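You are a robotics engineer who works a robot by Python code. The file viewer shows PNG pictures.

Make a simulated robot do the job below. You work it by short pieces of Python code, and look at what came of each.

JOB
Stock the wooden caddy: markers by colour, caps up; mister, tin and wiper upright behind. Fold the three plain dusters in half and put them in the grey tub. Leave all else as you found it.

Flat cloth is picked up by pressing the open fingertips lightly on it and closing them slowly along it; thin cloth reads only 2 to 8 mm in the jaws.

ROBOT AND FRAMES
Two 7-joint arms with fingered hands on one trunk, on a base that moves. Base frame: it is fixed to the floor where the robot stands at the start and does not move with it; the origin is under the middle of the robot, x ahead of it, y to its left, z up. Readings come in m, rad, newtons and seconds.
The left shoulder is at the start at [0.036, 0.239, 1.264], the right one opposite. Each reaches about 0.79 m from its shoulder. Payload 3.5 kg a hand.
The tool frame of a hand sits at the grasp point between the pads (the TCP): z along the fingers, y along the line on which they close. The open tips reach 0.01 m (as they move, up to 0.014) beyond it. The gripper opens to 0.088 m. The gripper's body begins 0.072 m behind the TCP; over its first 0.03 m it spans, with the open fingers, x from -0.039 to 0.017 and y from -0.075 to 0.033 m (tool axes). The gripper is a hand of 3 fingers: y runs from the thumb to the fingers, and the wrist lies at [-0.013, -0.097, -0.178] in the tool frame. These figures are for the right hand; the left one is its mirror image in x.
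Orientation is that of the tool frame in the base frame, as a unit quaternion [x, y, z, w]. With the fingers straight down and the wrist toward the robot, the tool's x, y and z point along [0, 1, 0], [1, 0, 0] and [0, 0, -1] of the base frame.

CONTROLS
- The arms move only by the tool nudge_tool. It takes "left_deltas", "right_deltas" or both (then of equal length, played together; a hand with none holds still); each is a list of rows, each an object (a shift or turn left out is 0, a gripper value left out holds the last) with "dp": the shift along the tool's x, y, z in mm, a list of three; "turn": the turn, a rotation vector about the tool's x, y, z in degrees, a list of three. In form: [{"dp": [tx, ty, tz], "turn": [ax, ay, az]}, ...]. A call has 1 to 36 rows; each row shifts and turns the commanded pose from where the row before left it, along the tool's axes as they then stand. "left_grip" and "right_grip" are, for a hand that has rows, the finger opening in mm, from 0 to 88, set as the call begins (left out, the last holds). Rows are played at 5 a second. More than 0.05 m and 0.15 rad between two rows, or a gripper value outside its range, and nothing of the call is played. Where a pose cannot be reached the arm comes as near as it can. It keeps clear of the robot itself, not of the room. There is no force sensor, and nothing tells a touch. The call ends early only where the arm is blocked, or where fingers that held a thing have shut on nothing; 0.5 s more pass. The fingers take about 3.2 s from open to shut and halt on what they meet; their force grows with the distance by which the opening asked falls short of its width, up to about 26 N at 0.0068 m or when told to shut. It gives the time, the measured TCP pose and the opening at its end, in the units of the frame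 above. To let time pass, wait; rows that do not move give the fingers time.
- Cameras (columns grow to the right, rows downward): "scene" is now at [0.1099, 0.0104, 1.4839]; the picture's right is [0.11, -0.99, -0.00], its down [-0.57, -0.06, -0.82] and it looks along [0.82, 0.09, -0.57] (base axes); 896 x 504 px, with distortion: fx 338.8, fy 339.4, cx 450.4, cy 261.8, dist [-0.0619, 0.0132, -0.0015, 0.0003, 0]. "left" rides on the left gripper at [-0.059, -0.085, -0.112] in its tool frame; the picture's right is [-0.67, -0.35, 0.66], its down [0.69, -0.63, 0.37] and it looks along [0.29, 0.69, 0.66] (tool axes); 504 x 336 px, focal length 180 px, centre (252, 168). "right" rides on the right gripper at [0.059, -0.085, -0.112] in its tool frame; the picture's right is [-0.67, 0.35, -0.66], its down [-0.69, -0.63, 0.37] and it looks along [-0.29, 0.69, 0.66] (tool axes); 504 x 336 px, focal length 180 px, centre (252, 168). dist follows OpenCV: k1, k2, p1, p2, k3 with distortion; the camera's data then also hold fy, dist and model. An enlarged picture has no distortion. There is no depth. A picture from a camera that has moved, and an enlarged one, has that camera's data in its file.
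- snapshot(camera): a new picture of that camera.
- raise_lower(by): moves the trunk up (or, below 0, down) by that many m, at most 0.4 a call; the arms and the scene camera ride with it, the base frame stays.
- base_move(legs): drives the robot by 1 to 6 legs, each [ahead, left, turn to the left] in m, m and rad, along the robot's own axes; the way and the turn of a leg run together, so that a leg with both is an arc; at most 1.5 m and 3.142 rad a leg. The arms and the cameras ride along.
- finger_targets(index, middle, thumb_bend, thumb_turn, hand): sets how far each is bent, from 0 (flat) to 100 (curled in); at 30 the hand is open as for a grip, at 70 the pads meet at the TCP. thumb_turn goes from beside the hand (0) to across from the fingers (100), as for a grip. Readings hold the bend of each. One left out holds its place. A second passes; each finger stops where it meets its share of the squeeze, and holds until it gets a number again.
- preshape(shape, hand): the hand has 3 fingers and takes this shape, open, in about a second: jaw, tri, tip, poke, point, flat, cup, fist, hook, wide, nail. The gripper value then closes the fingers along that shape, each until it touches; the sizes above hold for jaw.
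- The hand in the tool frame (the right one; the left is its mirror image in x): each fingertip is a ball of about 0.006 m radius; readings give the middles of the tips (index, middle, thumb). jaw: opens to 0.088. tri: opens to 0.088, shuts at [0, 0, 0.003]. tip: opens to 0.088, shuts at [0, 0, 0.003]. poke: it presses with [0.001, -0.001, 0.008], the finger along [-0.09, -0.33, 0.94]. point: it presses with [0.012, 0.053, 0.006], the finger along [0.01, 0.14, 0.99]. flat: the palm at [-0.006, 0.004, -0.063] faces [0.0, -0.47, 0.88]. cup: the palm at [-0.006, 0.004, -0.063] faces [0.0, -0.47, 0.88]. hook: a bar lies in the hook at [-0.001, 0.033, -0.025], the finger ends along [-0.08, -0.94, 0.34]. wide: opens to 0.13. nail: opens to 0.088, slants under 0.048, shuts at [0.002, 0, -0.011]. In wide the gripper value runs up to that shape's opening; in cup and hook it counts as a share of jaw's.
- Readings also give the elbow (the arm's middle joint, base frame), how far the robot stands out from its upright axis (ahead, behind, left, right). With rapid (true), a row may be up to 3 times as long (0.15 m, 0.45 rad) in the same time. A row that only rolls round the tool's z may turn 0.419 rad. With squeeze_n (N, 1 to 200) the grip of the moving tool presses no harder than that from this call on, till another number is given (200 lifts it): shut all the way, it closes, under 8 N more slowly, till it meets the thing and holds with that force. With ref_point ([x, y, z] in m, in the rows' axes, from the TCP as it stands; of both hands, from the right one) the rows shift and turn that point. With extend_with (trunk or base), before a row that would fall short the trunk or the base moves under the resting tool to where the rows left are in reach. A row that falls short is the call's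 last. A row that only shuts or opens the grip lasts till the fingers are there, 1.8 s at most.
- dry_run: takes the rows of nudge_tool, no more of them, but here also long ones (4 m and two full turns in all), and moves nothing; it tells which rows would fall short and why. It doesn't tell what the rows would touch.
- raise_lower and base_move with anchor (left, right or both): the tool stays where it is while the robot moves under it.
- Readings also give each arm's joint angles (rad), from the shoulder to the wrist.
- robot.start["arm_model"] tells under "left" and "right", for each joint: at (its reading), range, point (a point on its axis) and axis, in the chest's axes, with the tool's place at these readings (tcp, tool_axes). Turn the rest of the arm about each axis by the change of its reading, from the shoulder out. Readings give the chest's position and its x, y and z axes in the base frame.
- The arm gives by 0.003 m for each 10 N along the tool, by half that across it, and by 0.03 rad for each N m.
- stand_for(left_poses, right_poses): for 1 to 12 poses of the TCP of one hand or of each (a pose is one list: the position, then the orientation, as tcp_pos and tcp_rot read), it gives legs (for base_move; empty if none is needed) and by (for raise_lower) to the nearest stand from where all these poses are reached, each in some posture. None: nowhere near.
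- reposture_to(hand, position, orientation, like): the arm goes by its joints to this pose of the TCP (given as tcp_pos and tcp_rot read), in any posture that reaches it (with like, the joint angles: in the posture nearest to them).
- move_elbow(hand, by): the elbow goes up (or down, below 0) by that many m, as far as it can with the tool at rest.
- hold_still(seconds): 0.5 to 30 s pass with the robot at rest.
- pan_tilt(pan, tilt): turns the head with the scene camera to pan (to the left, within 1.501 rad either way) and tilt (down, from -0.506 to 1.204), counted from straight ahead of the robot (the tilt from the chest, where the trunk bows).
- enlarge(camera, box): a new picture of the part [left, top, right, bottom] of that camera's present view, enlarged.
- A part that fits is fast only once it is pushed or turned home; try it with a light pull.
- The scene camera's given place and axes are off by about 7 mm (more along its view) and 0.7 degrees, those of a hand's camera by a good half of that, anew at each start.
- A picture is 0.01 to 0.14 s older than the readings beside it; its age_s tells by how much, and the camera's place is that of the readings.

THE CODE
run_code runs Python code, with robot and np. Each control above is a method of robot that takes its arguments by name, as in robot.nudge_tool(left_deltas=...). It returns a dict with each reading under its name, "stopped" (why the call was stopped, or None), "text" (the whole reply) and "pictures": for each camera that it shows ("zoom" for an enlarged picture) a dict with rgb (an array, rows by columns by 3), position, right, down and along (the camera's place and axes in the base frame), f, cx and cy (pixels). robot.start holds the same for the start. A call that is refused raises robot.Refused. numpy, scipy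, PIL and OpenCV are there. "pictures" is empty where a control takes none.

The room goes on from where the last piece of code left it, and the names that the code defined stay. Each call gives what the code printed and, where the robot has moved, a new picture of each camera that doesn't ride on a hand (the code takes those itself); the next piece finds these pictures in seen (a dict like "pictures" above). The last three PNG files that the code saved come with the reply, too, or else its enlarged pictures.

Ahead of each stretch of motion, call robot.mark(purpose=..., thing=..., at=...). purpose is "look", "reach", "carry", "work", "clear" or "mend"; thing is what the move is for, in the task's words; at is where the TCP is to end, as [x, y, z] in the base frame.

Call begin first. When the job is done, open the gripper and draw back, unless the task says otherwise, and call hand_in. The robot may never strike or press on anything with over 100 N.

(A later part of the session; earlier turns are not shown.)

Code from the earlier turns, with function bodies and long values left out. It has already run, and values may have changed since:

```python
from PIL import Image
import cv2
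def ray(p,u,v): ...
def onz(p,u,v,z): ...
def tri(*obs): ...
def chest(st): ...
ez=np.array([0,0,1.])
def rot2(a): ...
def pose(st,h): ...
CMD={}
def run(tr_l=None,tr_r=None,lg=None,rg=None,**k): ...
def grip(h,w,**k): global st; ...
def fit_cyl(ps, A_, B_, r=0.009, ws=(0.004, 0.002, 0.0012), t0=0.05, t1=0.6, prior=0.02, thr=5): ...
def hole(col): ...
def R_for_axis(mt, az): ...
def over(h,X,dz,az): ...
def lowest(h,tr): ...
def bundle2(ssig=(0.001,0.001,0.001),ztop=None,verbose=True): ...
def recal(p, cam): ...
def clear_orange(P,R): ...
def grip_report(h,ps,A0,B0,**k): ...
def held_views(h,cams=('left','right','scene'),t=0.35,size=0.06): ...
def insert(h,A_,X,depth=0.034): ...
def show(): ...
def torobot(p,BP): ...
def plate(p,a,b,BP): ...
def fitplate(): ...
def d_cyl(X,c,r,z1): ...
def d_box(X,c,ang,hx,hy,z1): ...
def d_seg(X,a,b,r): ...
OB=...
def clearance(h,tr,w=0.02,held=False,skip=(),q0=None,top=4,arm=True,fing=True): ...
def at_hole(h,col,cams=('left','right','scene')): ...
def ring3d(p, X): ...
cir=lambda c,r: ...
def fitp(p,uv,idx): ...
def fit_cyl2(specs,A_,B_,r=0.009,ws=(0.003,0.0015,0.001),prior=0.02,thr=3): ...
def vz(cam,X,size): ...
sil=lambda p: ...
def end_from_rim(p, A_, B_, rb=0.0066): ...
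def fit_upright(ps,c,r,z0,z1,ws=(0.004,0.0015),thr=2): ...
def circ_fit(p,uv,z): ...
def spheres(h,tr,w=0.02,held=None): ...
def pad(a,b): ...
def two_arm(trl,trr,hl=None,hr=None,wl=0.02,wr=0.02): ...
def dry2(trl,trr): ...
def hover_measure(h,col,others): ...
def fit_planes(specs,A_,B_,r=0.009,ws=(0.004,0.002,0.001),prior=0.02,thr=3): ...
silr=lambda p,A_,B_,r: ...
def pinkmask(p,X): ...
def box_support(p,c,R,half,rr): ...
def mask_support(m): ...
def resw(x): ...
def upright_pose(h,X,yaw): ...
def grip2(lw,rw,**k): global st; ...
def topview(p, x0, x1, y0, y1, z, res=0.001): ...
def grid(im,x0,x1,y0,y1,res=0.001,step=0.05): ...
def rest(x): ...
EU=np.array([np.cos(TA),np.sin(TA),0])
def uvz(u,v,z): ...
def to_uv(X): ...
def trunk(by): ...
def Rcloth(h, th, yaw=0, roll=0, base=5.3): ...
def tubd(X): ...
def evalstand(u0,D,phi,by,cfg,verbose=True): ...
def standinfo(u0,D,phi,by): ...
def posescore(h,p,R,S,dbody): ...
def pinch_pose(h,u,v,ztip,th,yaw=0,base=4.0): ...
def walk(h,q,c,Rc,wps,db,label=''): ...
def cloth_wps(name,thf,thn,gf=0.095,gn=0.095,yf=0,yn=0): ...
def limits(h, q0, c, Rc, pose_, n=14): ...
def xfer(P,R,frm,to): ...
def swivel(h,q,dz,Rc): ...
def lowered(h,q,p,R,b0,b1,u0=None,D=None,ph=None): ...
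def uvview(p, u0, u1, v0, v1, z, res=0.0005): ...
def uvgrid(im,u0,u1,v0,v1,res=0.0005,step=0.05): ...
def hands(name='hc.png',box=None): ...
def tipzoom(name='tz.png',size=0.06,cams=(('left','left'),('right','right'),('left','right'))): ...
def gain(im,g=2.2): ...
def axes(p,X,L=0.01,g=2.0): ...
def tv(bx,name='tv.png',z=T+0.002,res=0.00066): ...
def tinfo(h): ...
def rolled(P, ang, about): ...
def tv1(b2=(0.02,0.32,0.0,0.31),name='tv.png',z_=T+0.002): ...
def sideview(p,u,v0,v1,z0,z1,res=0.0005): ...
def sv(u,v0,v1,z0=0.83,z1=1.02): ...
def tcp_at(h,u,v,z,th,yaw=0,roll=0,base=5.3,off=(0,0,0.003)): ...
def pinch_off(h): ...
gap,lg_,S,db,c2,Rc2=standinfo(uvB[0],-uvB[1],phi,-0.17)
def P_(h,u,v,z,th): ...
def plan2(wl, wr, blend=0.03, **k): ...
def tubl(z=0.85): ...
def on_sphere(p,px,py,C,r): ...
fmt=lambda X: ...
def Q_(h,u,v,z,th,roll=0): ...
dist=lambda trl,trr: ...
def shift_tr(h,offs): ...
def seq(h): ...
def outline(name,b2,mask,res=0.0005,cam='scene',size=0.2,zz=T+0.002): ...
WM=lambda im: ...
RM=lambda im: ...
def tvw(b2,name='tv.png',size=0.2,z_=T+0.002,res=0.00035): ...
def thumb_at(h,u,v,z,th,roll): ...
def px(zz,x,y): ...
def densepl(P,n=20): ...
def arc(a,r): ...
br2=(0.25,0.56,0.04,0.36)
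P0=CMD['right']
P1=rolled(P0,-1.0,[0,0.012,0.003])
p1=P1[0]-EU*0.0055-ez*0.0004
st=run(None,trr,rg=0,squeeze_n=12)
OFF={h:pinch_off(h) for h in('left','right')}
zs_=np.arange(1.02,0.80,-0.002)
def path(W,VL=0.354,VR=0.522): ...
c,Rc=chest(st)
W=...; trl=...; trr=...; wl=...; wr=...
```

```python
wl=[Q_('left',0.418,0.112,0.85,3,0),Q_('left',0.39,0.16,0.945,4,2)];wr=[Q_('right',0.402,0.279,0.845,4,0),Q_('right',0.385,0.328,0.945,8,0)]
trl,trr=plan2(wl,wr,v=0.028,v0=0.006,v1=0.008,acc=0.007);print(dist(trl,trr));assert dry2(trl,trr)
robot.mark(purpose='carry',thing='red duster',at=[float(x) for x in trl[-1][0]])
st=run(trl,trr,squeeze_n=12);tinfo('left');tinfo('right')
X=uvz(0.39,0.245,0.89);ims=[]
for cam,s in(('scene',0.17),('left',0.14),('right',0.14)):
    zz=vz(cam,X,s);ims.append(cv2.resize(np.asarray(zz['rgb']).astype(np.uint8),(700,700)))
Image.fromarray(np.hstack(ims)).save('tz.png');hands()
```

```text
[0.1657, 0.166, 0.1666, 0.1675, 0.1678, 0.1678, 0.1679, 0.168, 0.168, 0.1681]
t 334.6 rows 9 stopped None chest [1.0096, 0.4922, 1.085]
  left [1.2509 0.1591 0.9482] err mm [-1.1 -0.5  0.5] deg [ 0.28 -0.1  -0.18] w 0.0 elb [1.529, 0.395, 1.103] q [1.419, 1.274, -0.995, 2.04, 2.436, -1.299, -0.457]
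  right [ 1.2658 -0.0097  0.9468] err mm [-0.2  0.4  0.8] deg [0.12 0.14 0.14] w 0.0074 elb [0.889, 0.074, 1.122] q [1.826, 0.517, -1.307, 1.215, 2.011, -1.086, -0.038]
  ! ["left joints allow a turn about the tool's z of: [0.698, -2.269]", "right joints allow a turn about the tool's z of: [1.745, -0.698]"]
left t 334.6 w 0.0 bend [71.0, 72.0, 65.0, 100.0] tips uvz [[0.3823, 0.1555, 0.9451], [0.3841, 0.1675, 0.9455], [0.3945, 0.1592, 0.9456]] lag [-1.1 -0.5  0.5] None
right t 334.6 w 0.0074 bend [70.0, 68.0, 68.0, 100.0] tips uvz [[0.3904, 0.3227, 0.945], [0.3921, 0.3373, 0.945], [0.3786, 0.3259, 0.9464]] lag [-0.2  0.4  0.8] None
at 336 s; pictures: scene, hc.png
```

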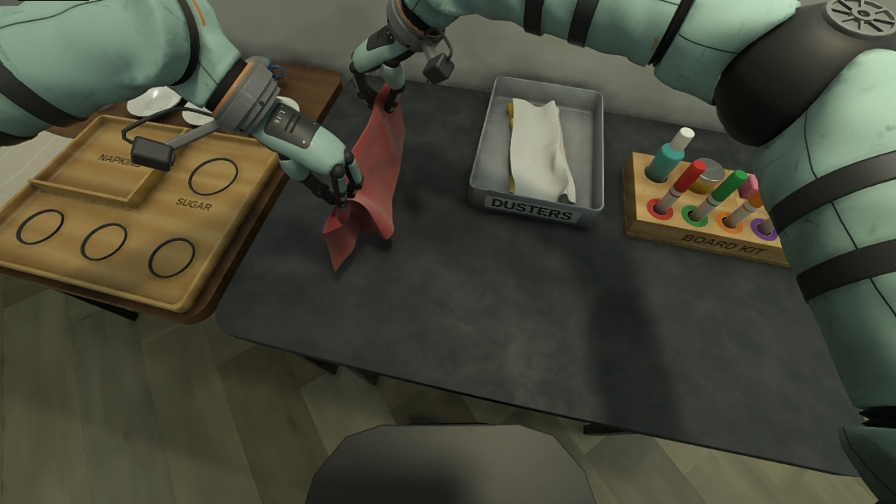

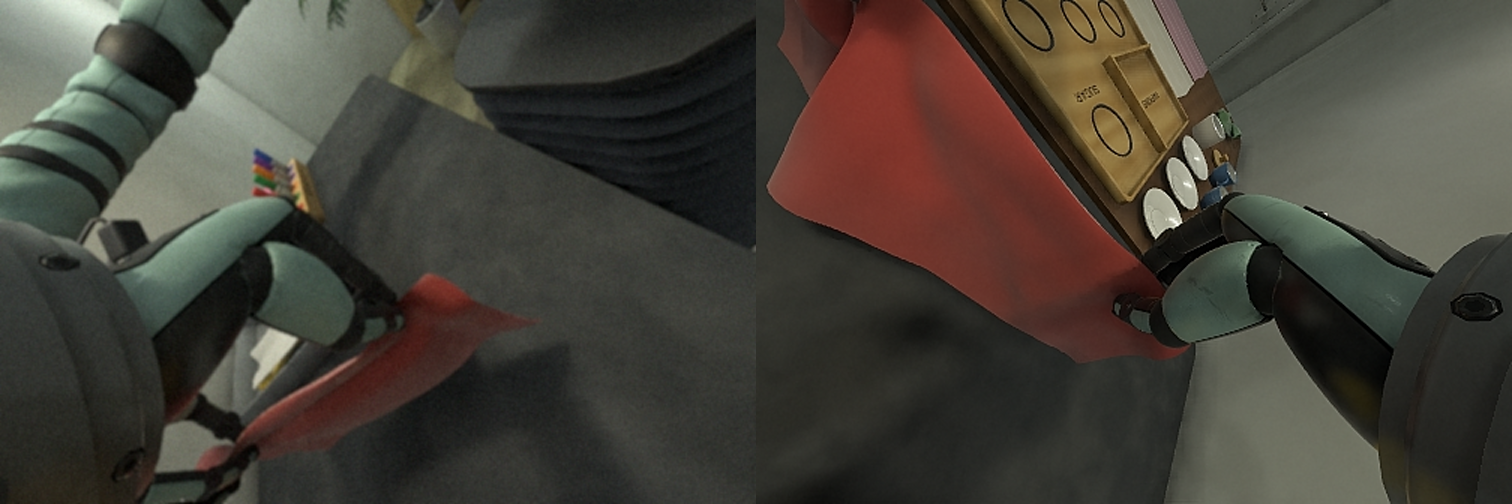

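```python
zs={}
for cam,nm,X,s in(('scene','a.png',uvz(0.385,0.19,0.89),0.085),('right','b.png',uvz(0.38,0.19,0.89),0.14),('left','c.png',uvz(0.39,0.22,0.89),0.13)):
    zs[cam]=vz(cam,X,s);im=np.asarray(zs[cam]['rgb']).astype(np.float32);im=np.clip(255*(im/255)**0.75,0,255).astype(np.uint8)
    Image.fromarray(cv2.resize(im,(900,900),interpolation=cv2.INTER_CUBIC)).save(nm)
```

```text
at 336 s; pictures: a.png, b.png, c.png
```

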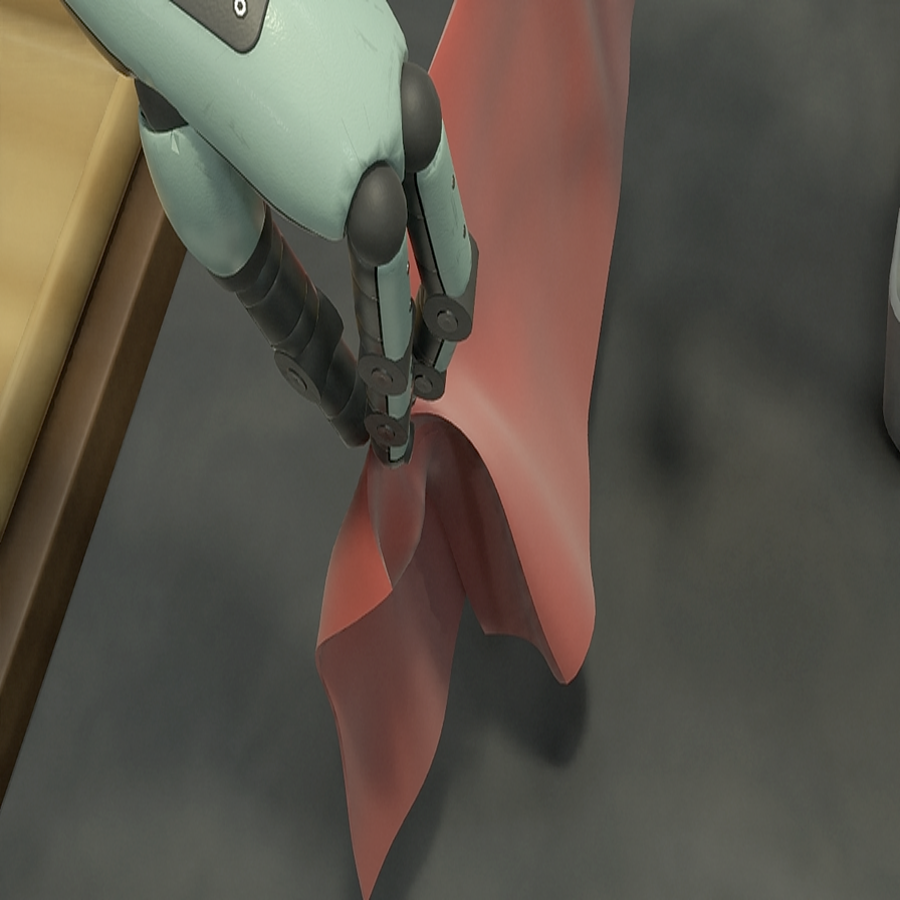

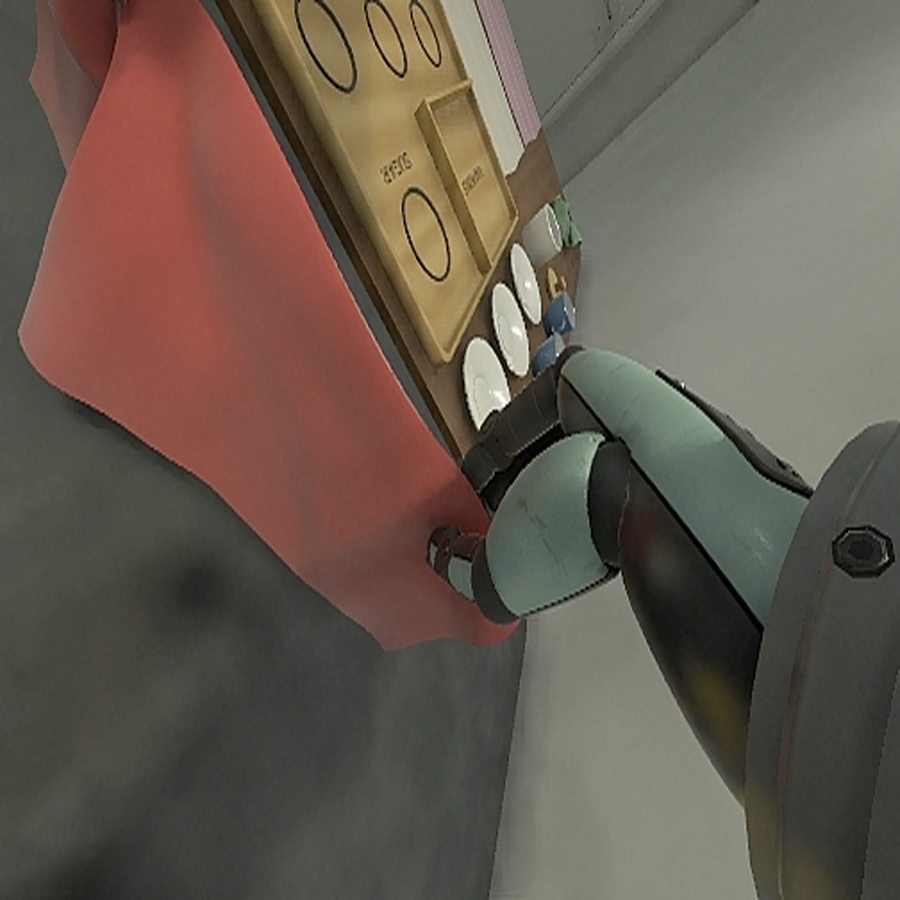

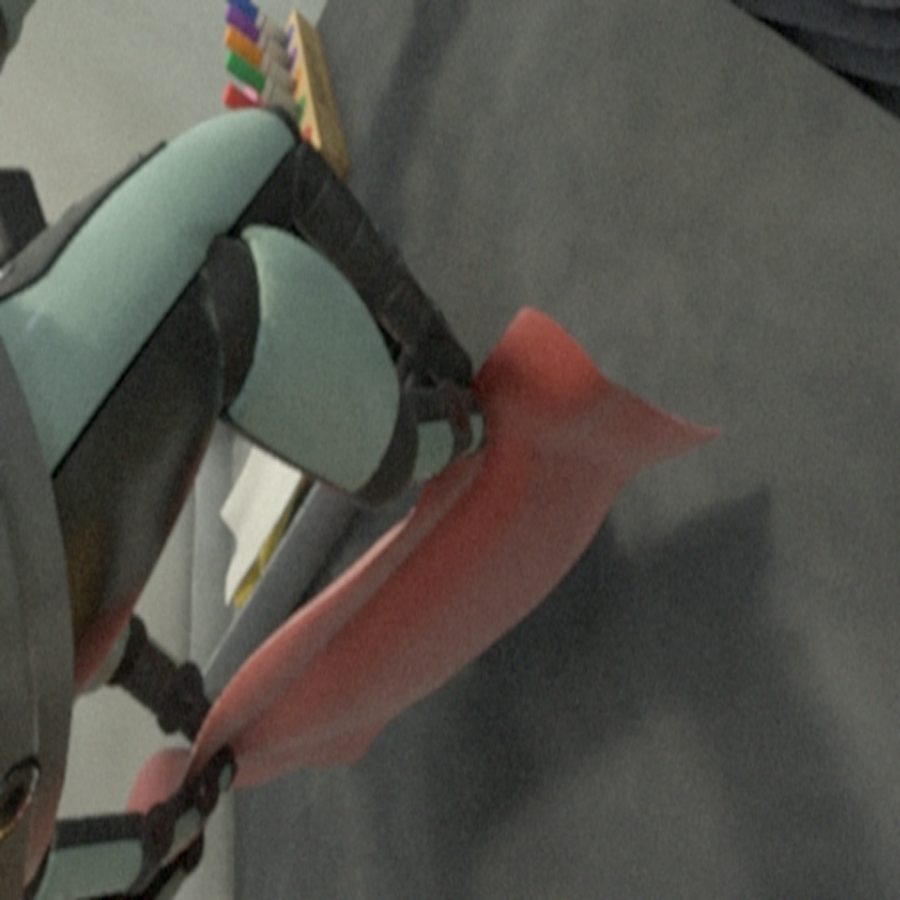

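```python
S,R_,L_=zs['scene'],zs['right'],zs['left']
X,e=tri(px(S,367,899),px(R_,28,78),px(L_,723,430));print('+u near corner',fmt(X),e.round(4))
PL=pose(st,'left');PLp=PL[0]+PL[1]@OFF['left'];print('pinch',fmt(PLp),np.linalg.norm(X-PLp))
for b in((20,340),(25,355),(40,378)):
    for a in((567,683),(590,640),(595,600)):
        X,e=tri(px(S,*a),px(R_,*b));print(a,b,fmt(X),e.round(4),np.linalg.norm(X-PLp).round(3))
o,d=ray(*px(S,485,633))
for zz in(0.90,0.88,0.87,0.86,0.85,0.84):
    X=onz(*px(S,485,633),zz);print(fmt(X),np.linalg.norm(X-PLp).round(3))
X,e=tri(px(R_,385,651),px(L_,355,763));print('far corner',fmt(X),e.round(4))
for cam,nm in(('scene','a.png'),):
    zz=vz(cam,PLp-ez*0.015,0.035);im=np.asarray(zz['rgb']).astype(np.float32);im=np.clip(255*(im/255)**0.65,0,255).astype(np.uint8)
    Image.fromarray(cv2.resize(im,(900,900),interpolation=cv2.INTER_CUBIC)).save(nm)
zz=vz('right',PLp-ez*0.03,0.06);im=np.asarray(zz['rgb']).astype(np.float32);im=np.clip(255*(im/255)**0.65,0,255).astype(np.uint8)
Image.fromarray(cv2.resize(im,(900,900),interpolation=cv2.INTER_CUBIC)).save('b.png')
```

```text
+u near corner [0.406 0.114 0.837] [0.001  0.0007 0.0009]
pinch [0.389 0.16  0.945] 0.11914862000395685
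(567, 683) (20, 340) [0.35  0.179 0.838] [0.0021 0.0021] 0.116
(590, 640) (20, 340) [0.344 0.184 0.85 ] [0.0009 0.0009] 0.108
(595, 600) (20, 340) [0.341 0.188 0.86 ] [0.0008 0.0008] 0.101
(567, 683) (25, 355) [0.35  0.181 0.833] [0.0032 0.0032] 0.12
(590, 640) (25, 355) [0.344 0.186 0.846] [0.0001 0.0001] 0.112
(595, 600) (25, 355) [0.341 0.19  0.857] [0.0001 0.0001] 0.105
(567, 683) (40, 378) [0.352 0.186 0.825] [0.0042 0.0042] 0.128
(590, 640) (40, 378) [0.345 0.191 0.839] [0.001 0.001] 0.119
(595, 600) (40, 378) [0.343 0.194 0.85 ] [0.001 0.001] 0.112
[0.359 0.148 0.9  ] 0.055
[0.368 0.16  0.88 ] 0.069
[0.372 0.166 0.87 ] 0.077
[0.376 0.171 0.86 ] 0.087
[0.381 0.177 0.85 ] 0.097
[0.385 0.183 0.84 ] 0.108
far corner [0.381 0.38  0.833] [0.0061 0.0061]
at 336 s; pictures: a.png, b.png
```

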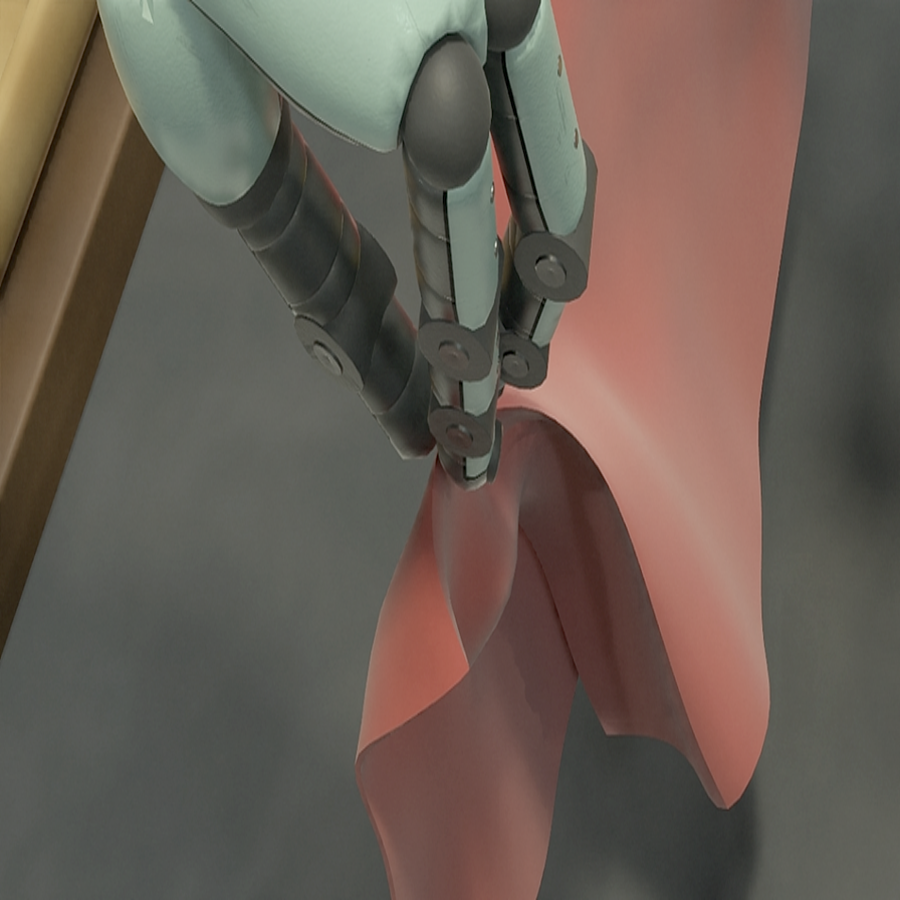

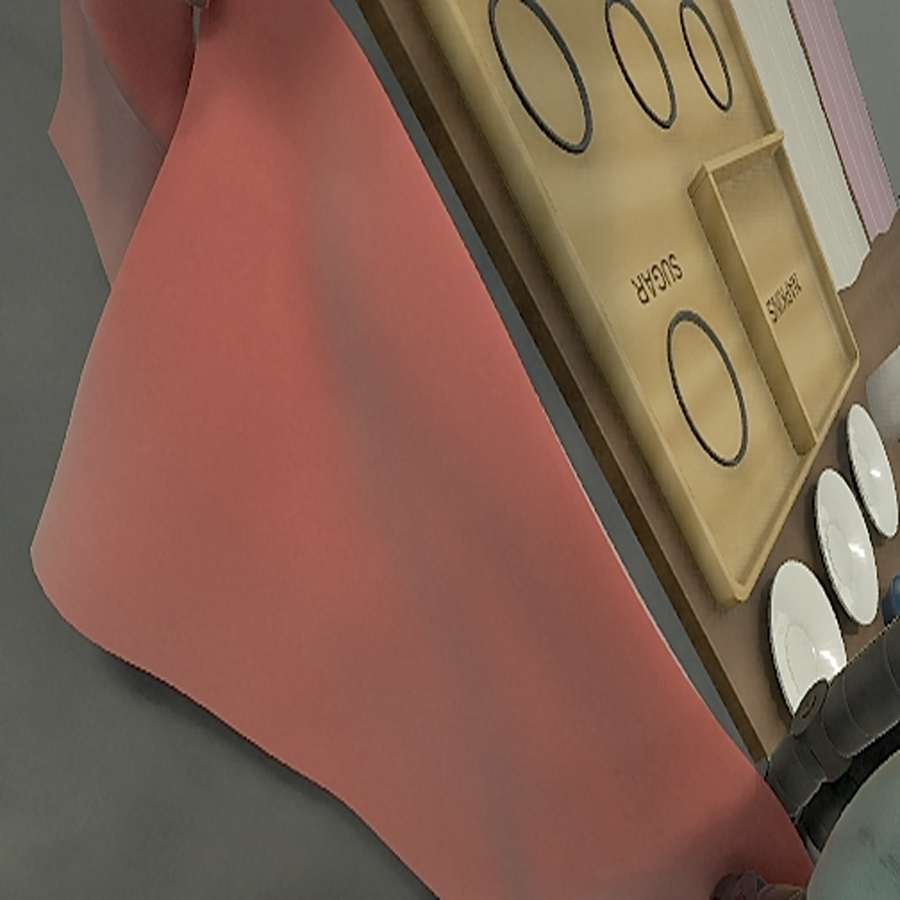

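```python
def pair(ul,vl,zl,ur,zr,tl,rl,tr_,rr=0,D=0.1665):
    vr=vl+np.sqrt(D**2-(ur-ul)**2-(zr-zl)**2);return Q_('left',ul,vl,zl,tl,rl),Q_('right',ur,vr,zr,tr_,rr)
WW=[pair(0.388,0.172,0.912,0.384,0.945,3,2,8),pair(0.38,0.21,0.884,0.378,0.948,2,2,10),pair(0.36,0.315,0.882,0.36,0.946,2,3,18),pair(0.345,0.35,0.93,0.345,0.97,4,4,22),pair(0.33,0.354,0.985,0.33,0.985,5,5,24)]
wl=[w[0] for w in WW];wr=[w[1] for w in WW]
trl,trr=plan2(wl,wr,v=0.024,v0=0.008,v1=0.01,acc=0.007);print(dist(trl,trr));print(dry2(trl,trr))
clearance('left',trl,0);clearance('right',trr,0);two_arm(trl,trr,wl=0,wr=0)
for h,w in(('left',wl),('right',wr)): walk(h,np.array(st[h+'_joint angles']),*chest(st),w,db)
```

```text
[0.1681, 0.1671, 0.1663, 0.1659, 0.1658, 0.1664, 0.1665, 0.1665, 0.1665, 0.1664, 0.1661, 0.1661, 0.1658, 0.1653, 0.1658, 0.1665]
DRY ['right hand would fall short: row 10, 11, 12 (row 10: the arm is stretched; short by 0.02 m and 0.017 rad; the last pose is in reach with the trunk moved by -0.1 m; with extend_with the robot looks for a place from which the rows are in reach)']
False
left rows 15 ikerr 0.000 marg 0.31 [('table', 76, 'ttip', 8), ('tub', 86, 'mDIP', 9), ('tray', 133, 'elbow', 8), ('wall', 196, 'wrist', 15)]
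right rows 15 ikerr 0.026 marg 0.17 [('wall', 68, 'mtip', 15), ('tub', 126, 'tIP', 9), ('table', 136, 'itip', 0), ('m_red', 151, 'elbow', 5)]
arm-arm mm 62 row 15 of 15
 l 0.46/2.0/b144/table139 | 0.51/1.8/b171/table111 | 0.42/1.2/b146/tub79 | 0.36/1.0/b149/tub86 | 0.30/1.0/b150/tub112
 r 0.84/1.2/b153/tub136 | 0.82/1.1/b153/tub134 | ERR0.003 0.57/0.2/b141/wall119 | ERR0.027 0.54/0.1/b137/wall76 | ERR0.023 0.60/0.1/b139/wall67
at 336 s; pictures: scene
```

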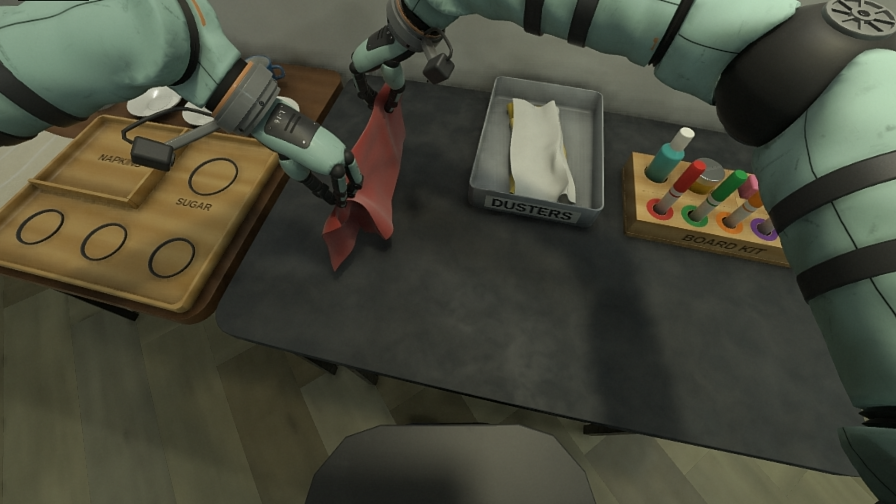

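```python
WW=[pair(0.386,0.170,0.912,0.380,0.942,3,2,9),pair(0.375,0.20,0.884,0.368,0.944,2,2,12),pair(0.345,0.295,0.883,0.335,0.943,2,3,22)]
wl=[w[0] for w in WW];wr=[w[1] for w in WW]
trl,trr=plan2(wl,wr,v=0.022,v0=0.008,v1=0.01,acc=0.007);print(dist(trl,trr));ok=dry2(trl,trr)
clearance('left',trl,0);clearance('right',trr,0);two_arm(trl,trr,wl=0,wr=0)
for h,w in(('left',wl),('right',wr)): walk(h,np.array(st[h+'_joint angles']),*chest(st),w,db)
assert ok
robot.mark(purpose='mend',thing='red duster',at=[float(x) for x in trl[-1][0]])
st=run(trl,trr,squeeze_n=12);tinfo('left');tinfo('right')
def look3(X,ss=(0.09,0.14,0.13),g=0.75):
    zs={}
    for cam,nm,s in zip(('scene','right','left'),('a.png','b.png','c.png'),ss):
        zs[cam]=vz(cam,X,s);im=np.asarray(zs[cam]['rgb']).astype(np.float32);im=np.clip(255*(im/255)**g,0,255).astype(np.uint8)
        Image.fromarray(cv2.resize(im,(900,900),interpolation=cv2.INTER_CUBIC)).save(nm)
    return zs
zs=look3(uvz(0.345,0.29,0.84))
```

```text
[0.1681, 0.1672, 0.1664, 0.1659, 0.1659, 0.1664, 0.1665, 0.1665, 0.1665, 0.1665, 0.1665]
left rows 10 ikerr 0.000 marg 0.43 [('tub', 73, 'mDIP', 10), ('table', 76, 'ttip', 10), ('tray', 132, 'elbow', 10), ('wall', 246, 'wrist', 10)]
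right rows 10 ikerr 0.000 marg 0.85 [('tub', 109, 'tIP', 10), ('table', 133, 'itip', 10), ('m_red', 136, 'elbow', 10), ('wall', 138, 'mtip', 10)]
arm-arm mm 72 row 10 of 10
 l 0.46/2.0/b143/table139 | 0.52/1.8/b167/table111 | 0.47/1.4/b144/tub68
 r 0.87/1.2/b153/tub131 | 0.90/1.2/b152/tub125 | 0.90/0.9/b153/tub103
t 339.0 rows 10 stopped None chest [1.0093, 0.4911, 1.0841]
  left [1.2177 0.0208 0.8859] err mm [-2.1 -0.1 -0. ] deg [ 0.28 -0.39 -0.41] w 0.0 elb [1.448, 0.285, 1.056] q [1.492, 0.796, -1.101, 1.382, 2.403, -1.407, -0.635]
  right [ 1.2277 -0.1361  0.9439] err mm [ 0.3 -0.2  0.1] deg [-0.37  0.18 -0.05] w 0.0074 elb [0.883, 0.071, 1.102] q [1.756, 0.515, -1.218, 0.932, 1.911, -1.044, -0.443]
  ! ["left joints allow a turn about the tool's z of: [1.047, -3.316]", "right joints allow a turn about the tool's z of: [1.396, -0.349]"]
left t 339.0 w 0.0 bend [71.0, 72.0, 65.0, 100.0] tips uvz [[0.3364, 0.2901, 0.8829], [0.3388, 0.3025, 0.8826], [0.3486, 0.2938, 0.8831]] lag [-2.1 -0.1 -0. ] None
right t 339.0 w 0.0074 bend [70.0, 68.0, 68.0, 100.0] tips uvz [[0.3408, 0.4457, 0.941], [0.3415, 0.4603, 0.9446], [0.329, 0.4483, 0.9432]] lag [ 0.3 -0.2  0.1] None
at 339 s; pictures: scene, a.png, b.png, c.png
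```

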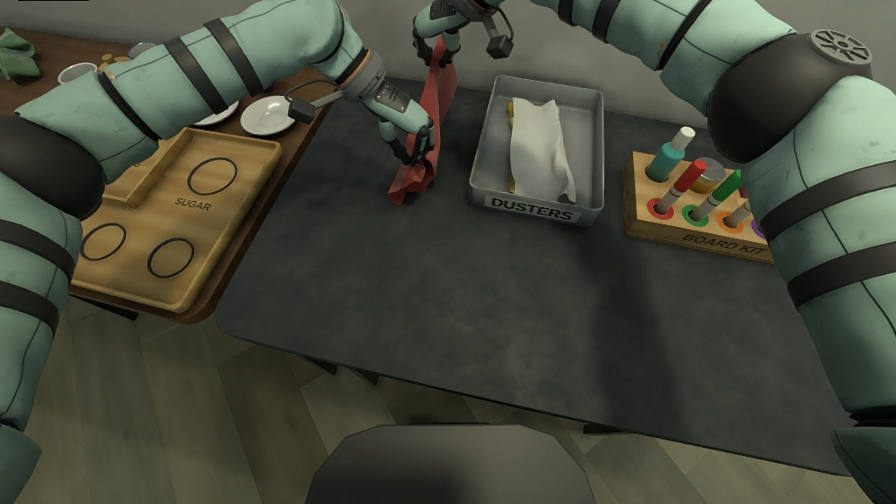

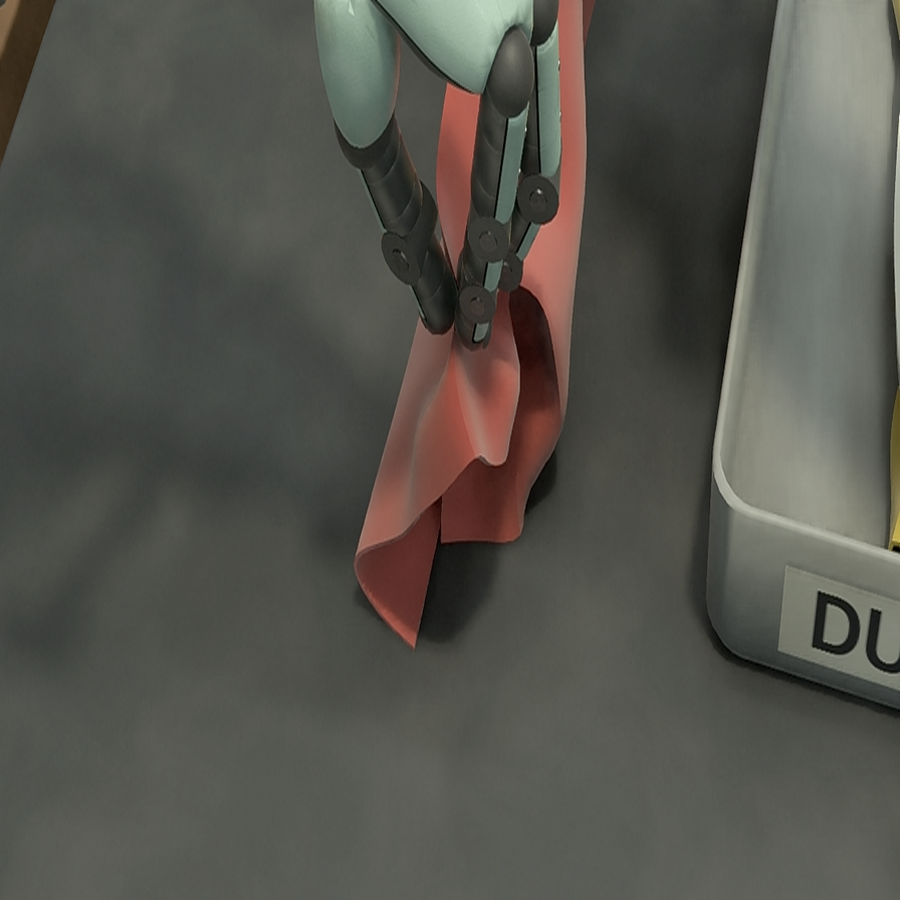

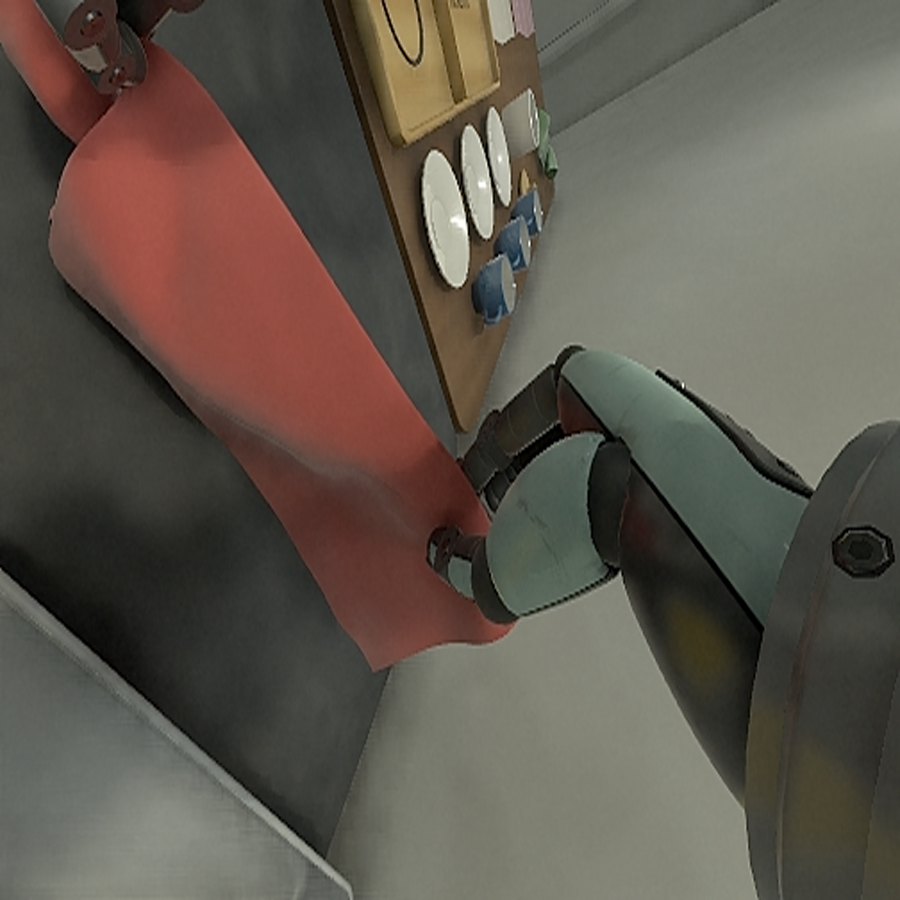

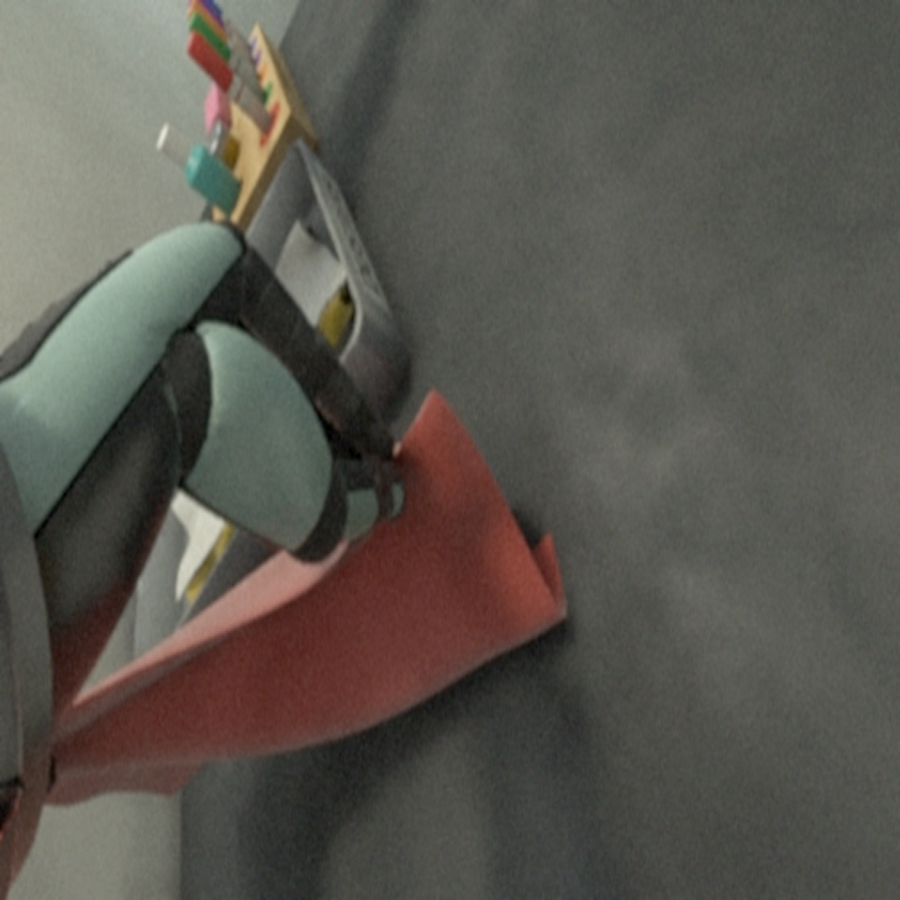

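```python
S,R_,L_=zs['scene'],zs['right'],zs['left']
PL=pose(st,'left');PLp=PL[0]+PL[1]@OFF['left'];print('pinch',fmt(PLp))
for nm,a in(('+u corner',(415,648)),('-u corner',(442,541)),('-u fold',(518,540)),('edge',(442,497)),('+u bulge',(358,560)),('right side',(562,430))):
    X=onz(*px(S,*a),0.804);print(nm,fmt(X),np.linalg.norm(X-PLp).round(3))
X,e=tri(px(S,415,648),px(L_,548,533));print(fmt(X),e.round(4))
X,e=tri(px(S,497,463),px(L_,435,390));print('crest tip',fmt(X),e.round(4),np.linalg.norm(X-PLp).round(3))
zz=vz('scene',uvz(0.345,0.27,0.835),0.045);im=np.asarray(zz['rgb']).astype(np.float32);im=np.clip(255*(im/255)**0.55,0,255).astype(np.uint8)
Image.fromarray(cv2.resize(im,(1000,1000),interpolation=cv2.INTER_CUBIC)).save('a.png')
zz=vz('right',uvz(0.335,0.30,0.85),0.07);im=np.asarray(zz['rgb']).astype(np.float32);im=np.clip(255*(im/255)**0.6,0,255).astype(np.uint8)
Image.fromarray(cv2.resize(im,(900,900),interpolation=cv2.INTER_CUBIC)).save('b.png')
```

```text
pinch [0.343 0.295 0.883]
+u corner [0.358 0.266 0.804] 0.085
-u corner [0.356 0.296 0.804] 0.08
-u fold [0.328 0.303 0.804] 0.081
edge [0.36  0.308 0.804] 0.082
+u bulge [0.386 0.284 0.804] 0.091
right side [0.318 0.337 0.804] 0.093
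[0.36  0.269 0.799] [0.0001 0.0001]
crest tip [0.324 0.271 0.863] [0.0019 0.0019] 0.036
at 339 s; pictures: a.png, b.png
```

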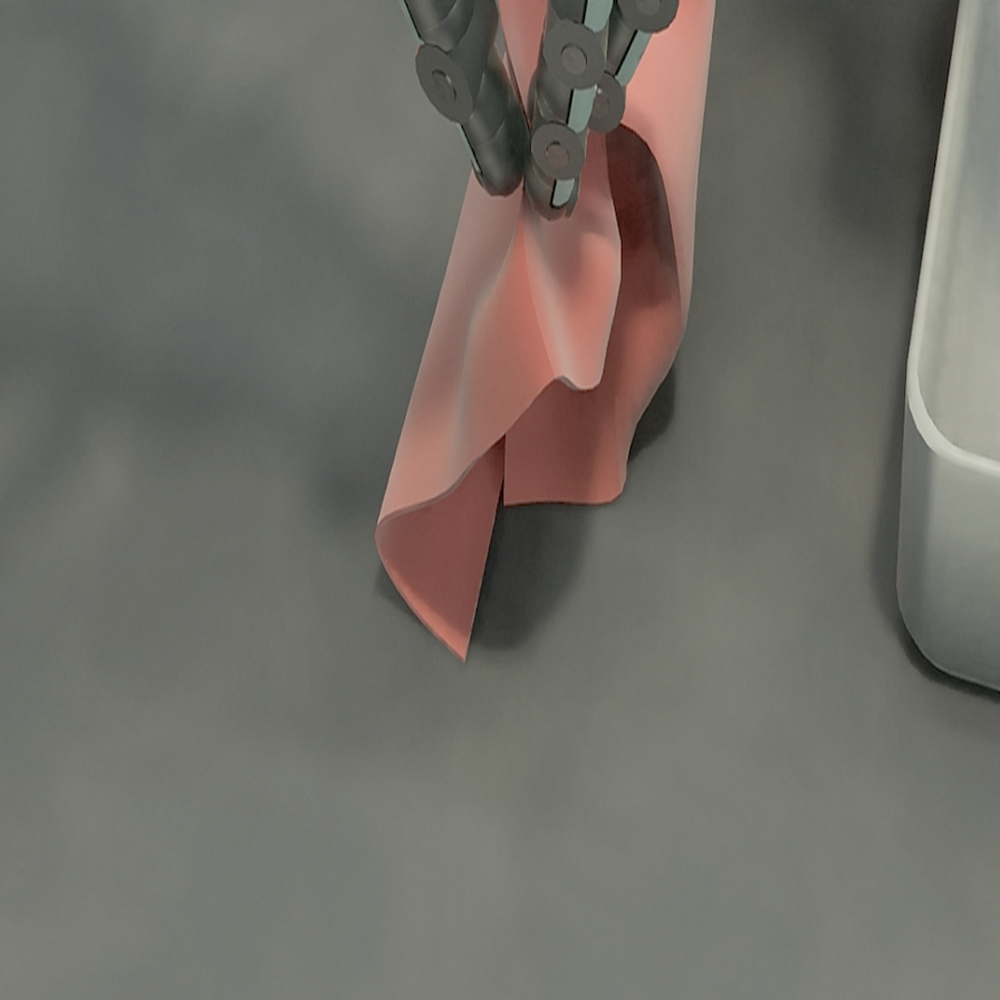

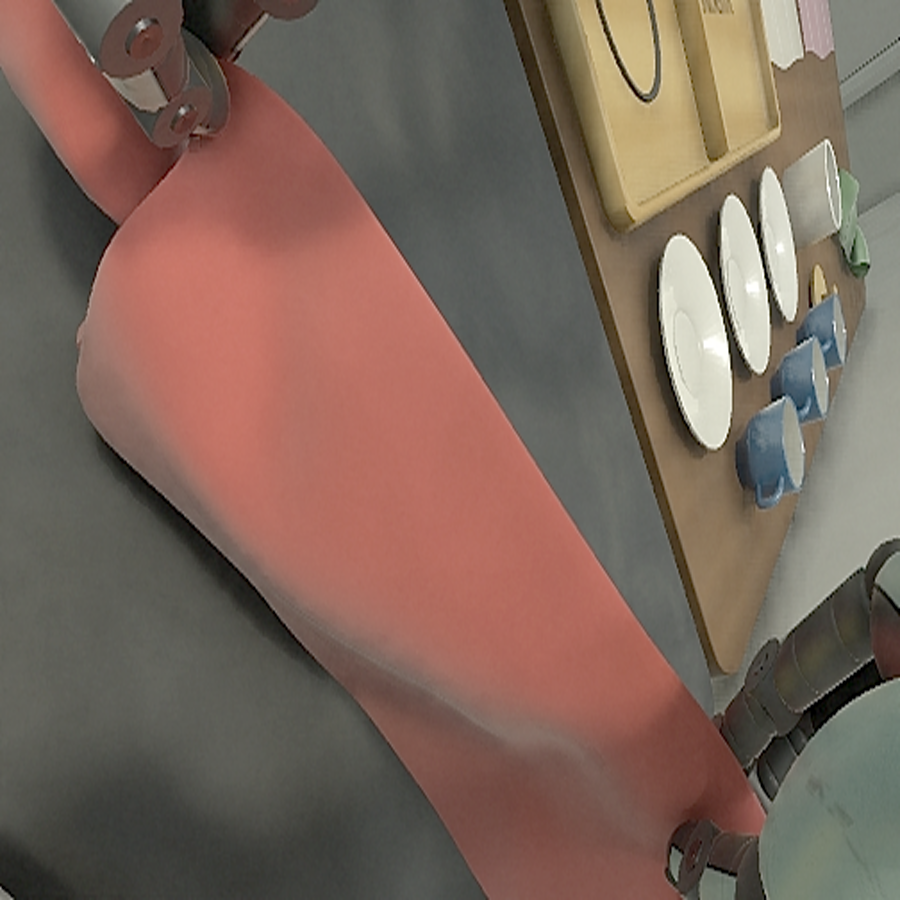

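```python
for tl,tr_ in((25,40),(20,35),(30,45)):
    WW=[pair(0.344,0.297,0.905,0.335,0.995,tl*0.4,3,28),pair(0.34,0.305,0.955,0.333,1.10,tl,4,tr_)]
    wl=[w[0] for w in WW];wr=[w[1] for w in WW]
    trl,trr=plan2(wl,wr,v=0.026,v0=0.008,v1=0.01,acc=0.007);print(dist(trl,trr));ok=dry2(trl,trr)
    two_arm(trl,trr,wl=0,wr=0)
    for h,w in(('left',wl),('right',wr)): walk(h,np.array(st[h+'_joint angles']),*chest(st),w,db)
```

```text
[0.1665, 0.1661, 0.1657, 0.1658, 0.1642, 0.162, 0.1617, 0.1631, 0.165, 0.1665]
arm-arm mm 61 row 8 of 9
 l 0.52/1.5/b153/tub75 | 0.65/1.6/b164/tub91
 r 0.95/1.0/b148/tub120 | 0.94/1.2/b114/wall161
[0.1665, 0.1661, 0.1657, 0.1658, 0.1642, 0.162, 0.1617, 0.1631, 0.165, 0.1665]
arm-arm mm 55 row 8 of 9
 l 0.50/1.4/b151/tub75 | 0.59/1.5/b165/tub91
 r 0.95/1.0/b148/tub120 | 0.95/1.2/b116/wall161
[0.1665, 0.1661, 0.1657, 0.1658, 0.1642, 0.162, 0.1617, 0.1631, 0.165, 0.1665]
arm-arm mm 66 row 7 of 9
 l 0.54/1.5/b155/tub75 | 0.69/1.6/b158/tub88
 r 0.95/1.0/b148/tub120 | 0.94/1.2/b113/wall161
at 339 s; pictures: scene
```

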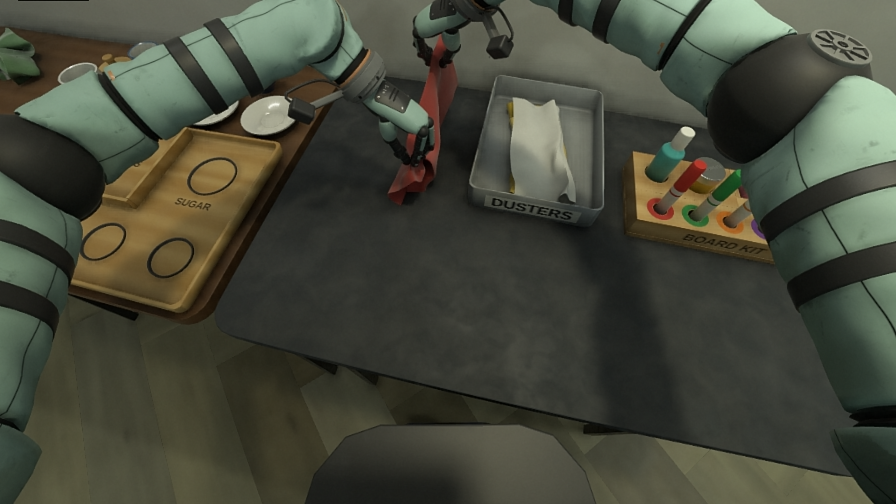

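```python
WW=[pair(0.344,0.297,0.905,0.335,0.985,10,3,27),pair(0.342,0.303,0.94,0.334,1.06,22,4,36)]
wl=[w[0] for w in WW];wr=[w[1] for w in WW]
trl,trr=plan2(wl,wr,v=0.028,v0=0.01,v1=0.014,acc=0.008);print(dist(trl,trr));assert dry2(trl,trr)
robot.mark(purpose='mend',thing='red duster',at=[float(x) for x in trl[-1][0]])
st=run(trl,trr,squeeze_n=12);tinfo('left');tinfo('right')
zs=look3(uvz(0.34,0.35,0.93),ss=(0.12,0.15,0.15))
```

```text
[0.1665, 0.1663, 0.1661, 0.1659, 0.1648, 0.1647, 0.1655, 0.1665]
t 341.3 rows 7 stopped None chest [1.0092, 0.4916, 1.0847]
  left [1.2156 0.0135 0.9416] err mm [-1.8  0.1 -0.4] deg [ 0.21  0.26 -0.02] w 0.0 elb [1.48, 0.316, 1.067] q [1.456, 0.939, -0.988, 1.684, 2.101, -1.136, -0.649]
  right [ 1.2234 -0.1038  1.0606] err mm [-0.1  0.3 -0. ] deg [-0.06  0.21 -0.17] w 0.0074 elb [0.846, 0.074, 1.174] q [1.953, 0.696, -1.292, 1.3, 1.714, -1.042, -0.131]
  ! ["left joints allow a turn about the tool's z of: [1.222, -2.269]", "right joints allow a turn about the tool's z of: [1.396, -0.873]"]
left t 341.3 w 0.0 bend [71.0, 72.0, 65.0, 100.0] tips uvz [[0.3335, 0.2983, 0.938], [0.3363, 0.31, 0.942], [0.3458, 0.3015, 0.9391]] lag [-1.8  0.1 -0.4] None
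right t 341.3 w 0.0074 bend [70.0, 68.0, 68.0, 100.0] tips uvz [[0.3395, 0.4139, 1.0569], [0.3412, 0.4266, 1.0646], [0.3277, 0.4159, 1.0597]] lag [-0.1  0.3 -0. ] None
at 341 s; pictures: scene, a.png, b.png, c.png
```

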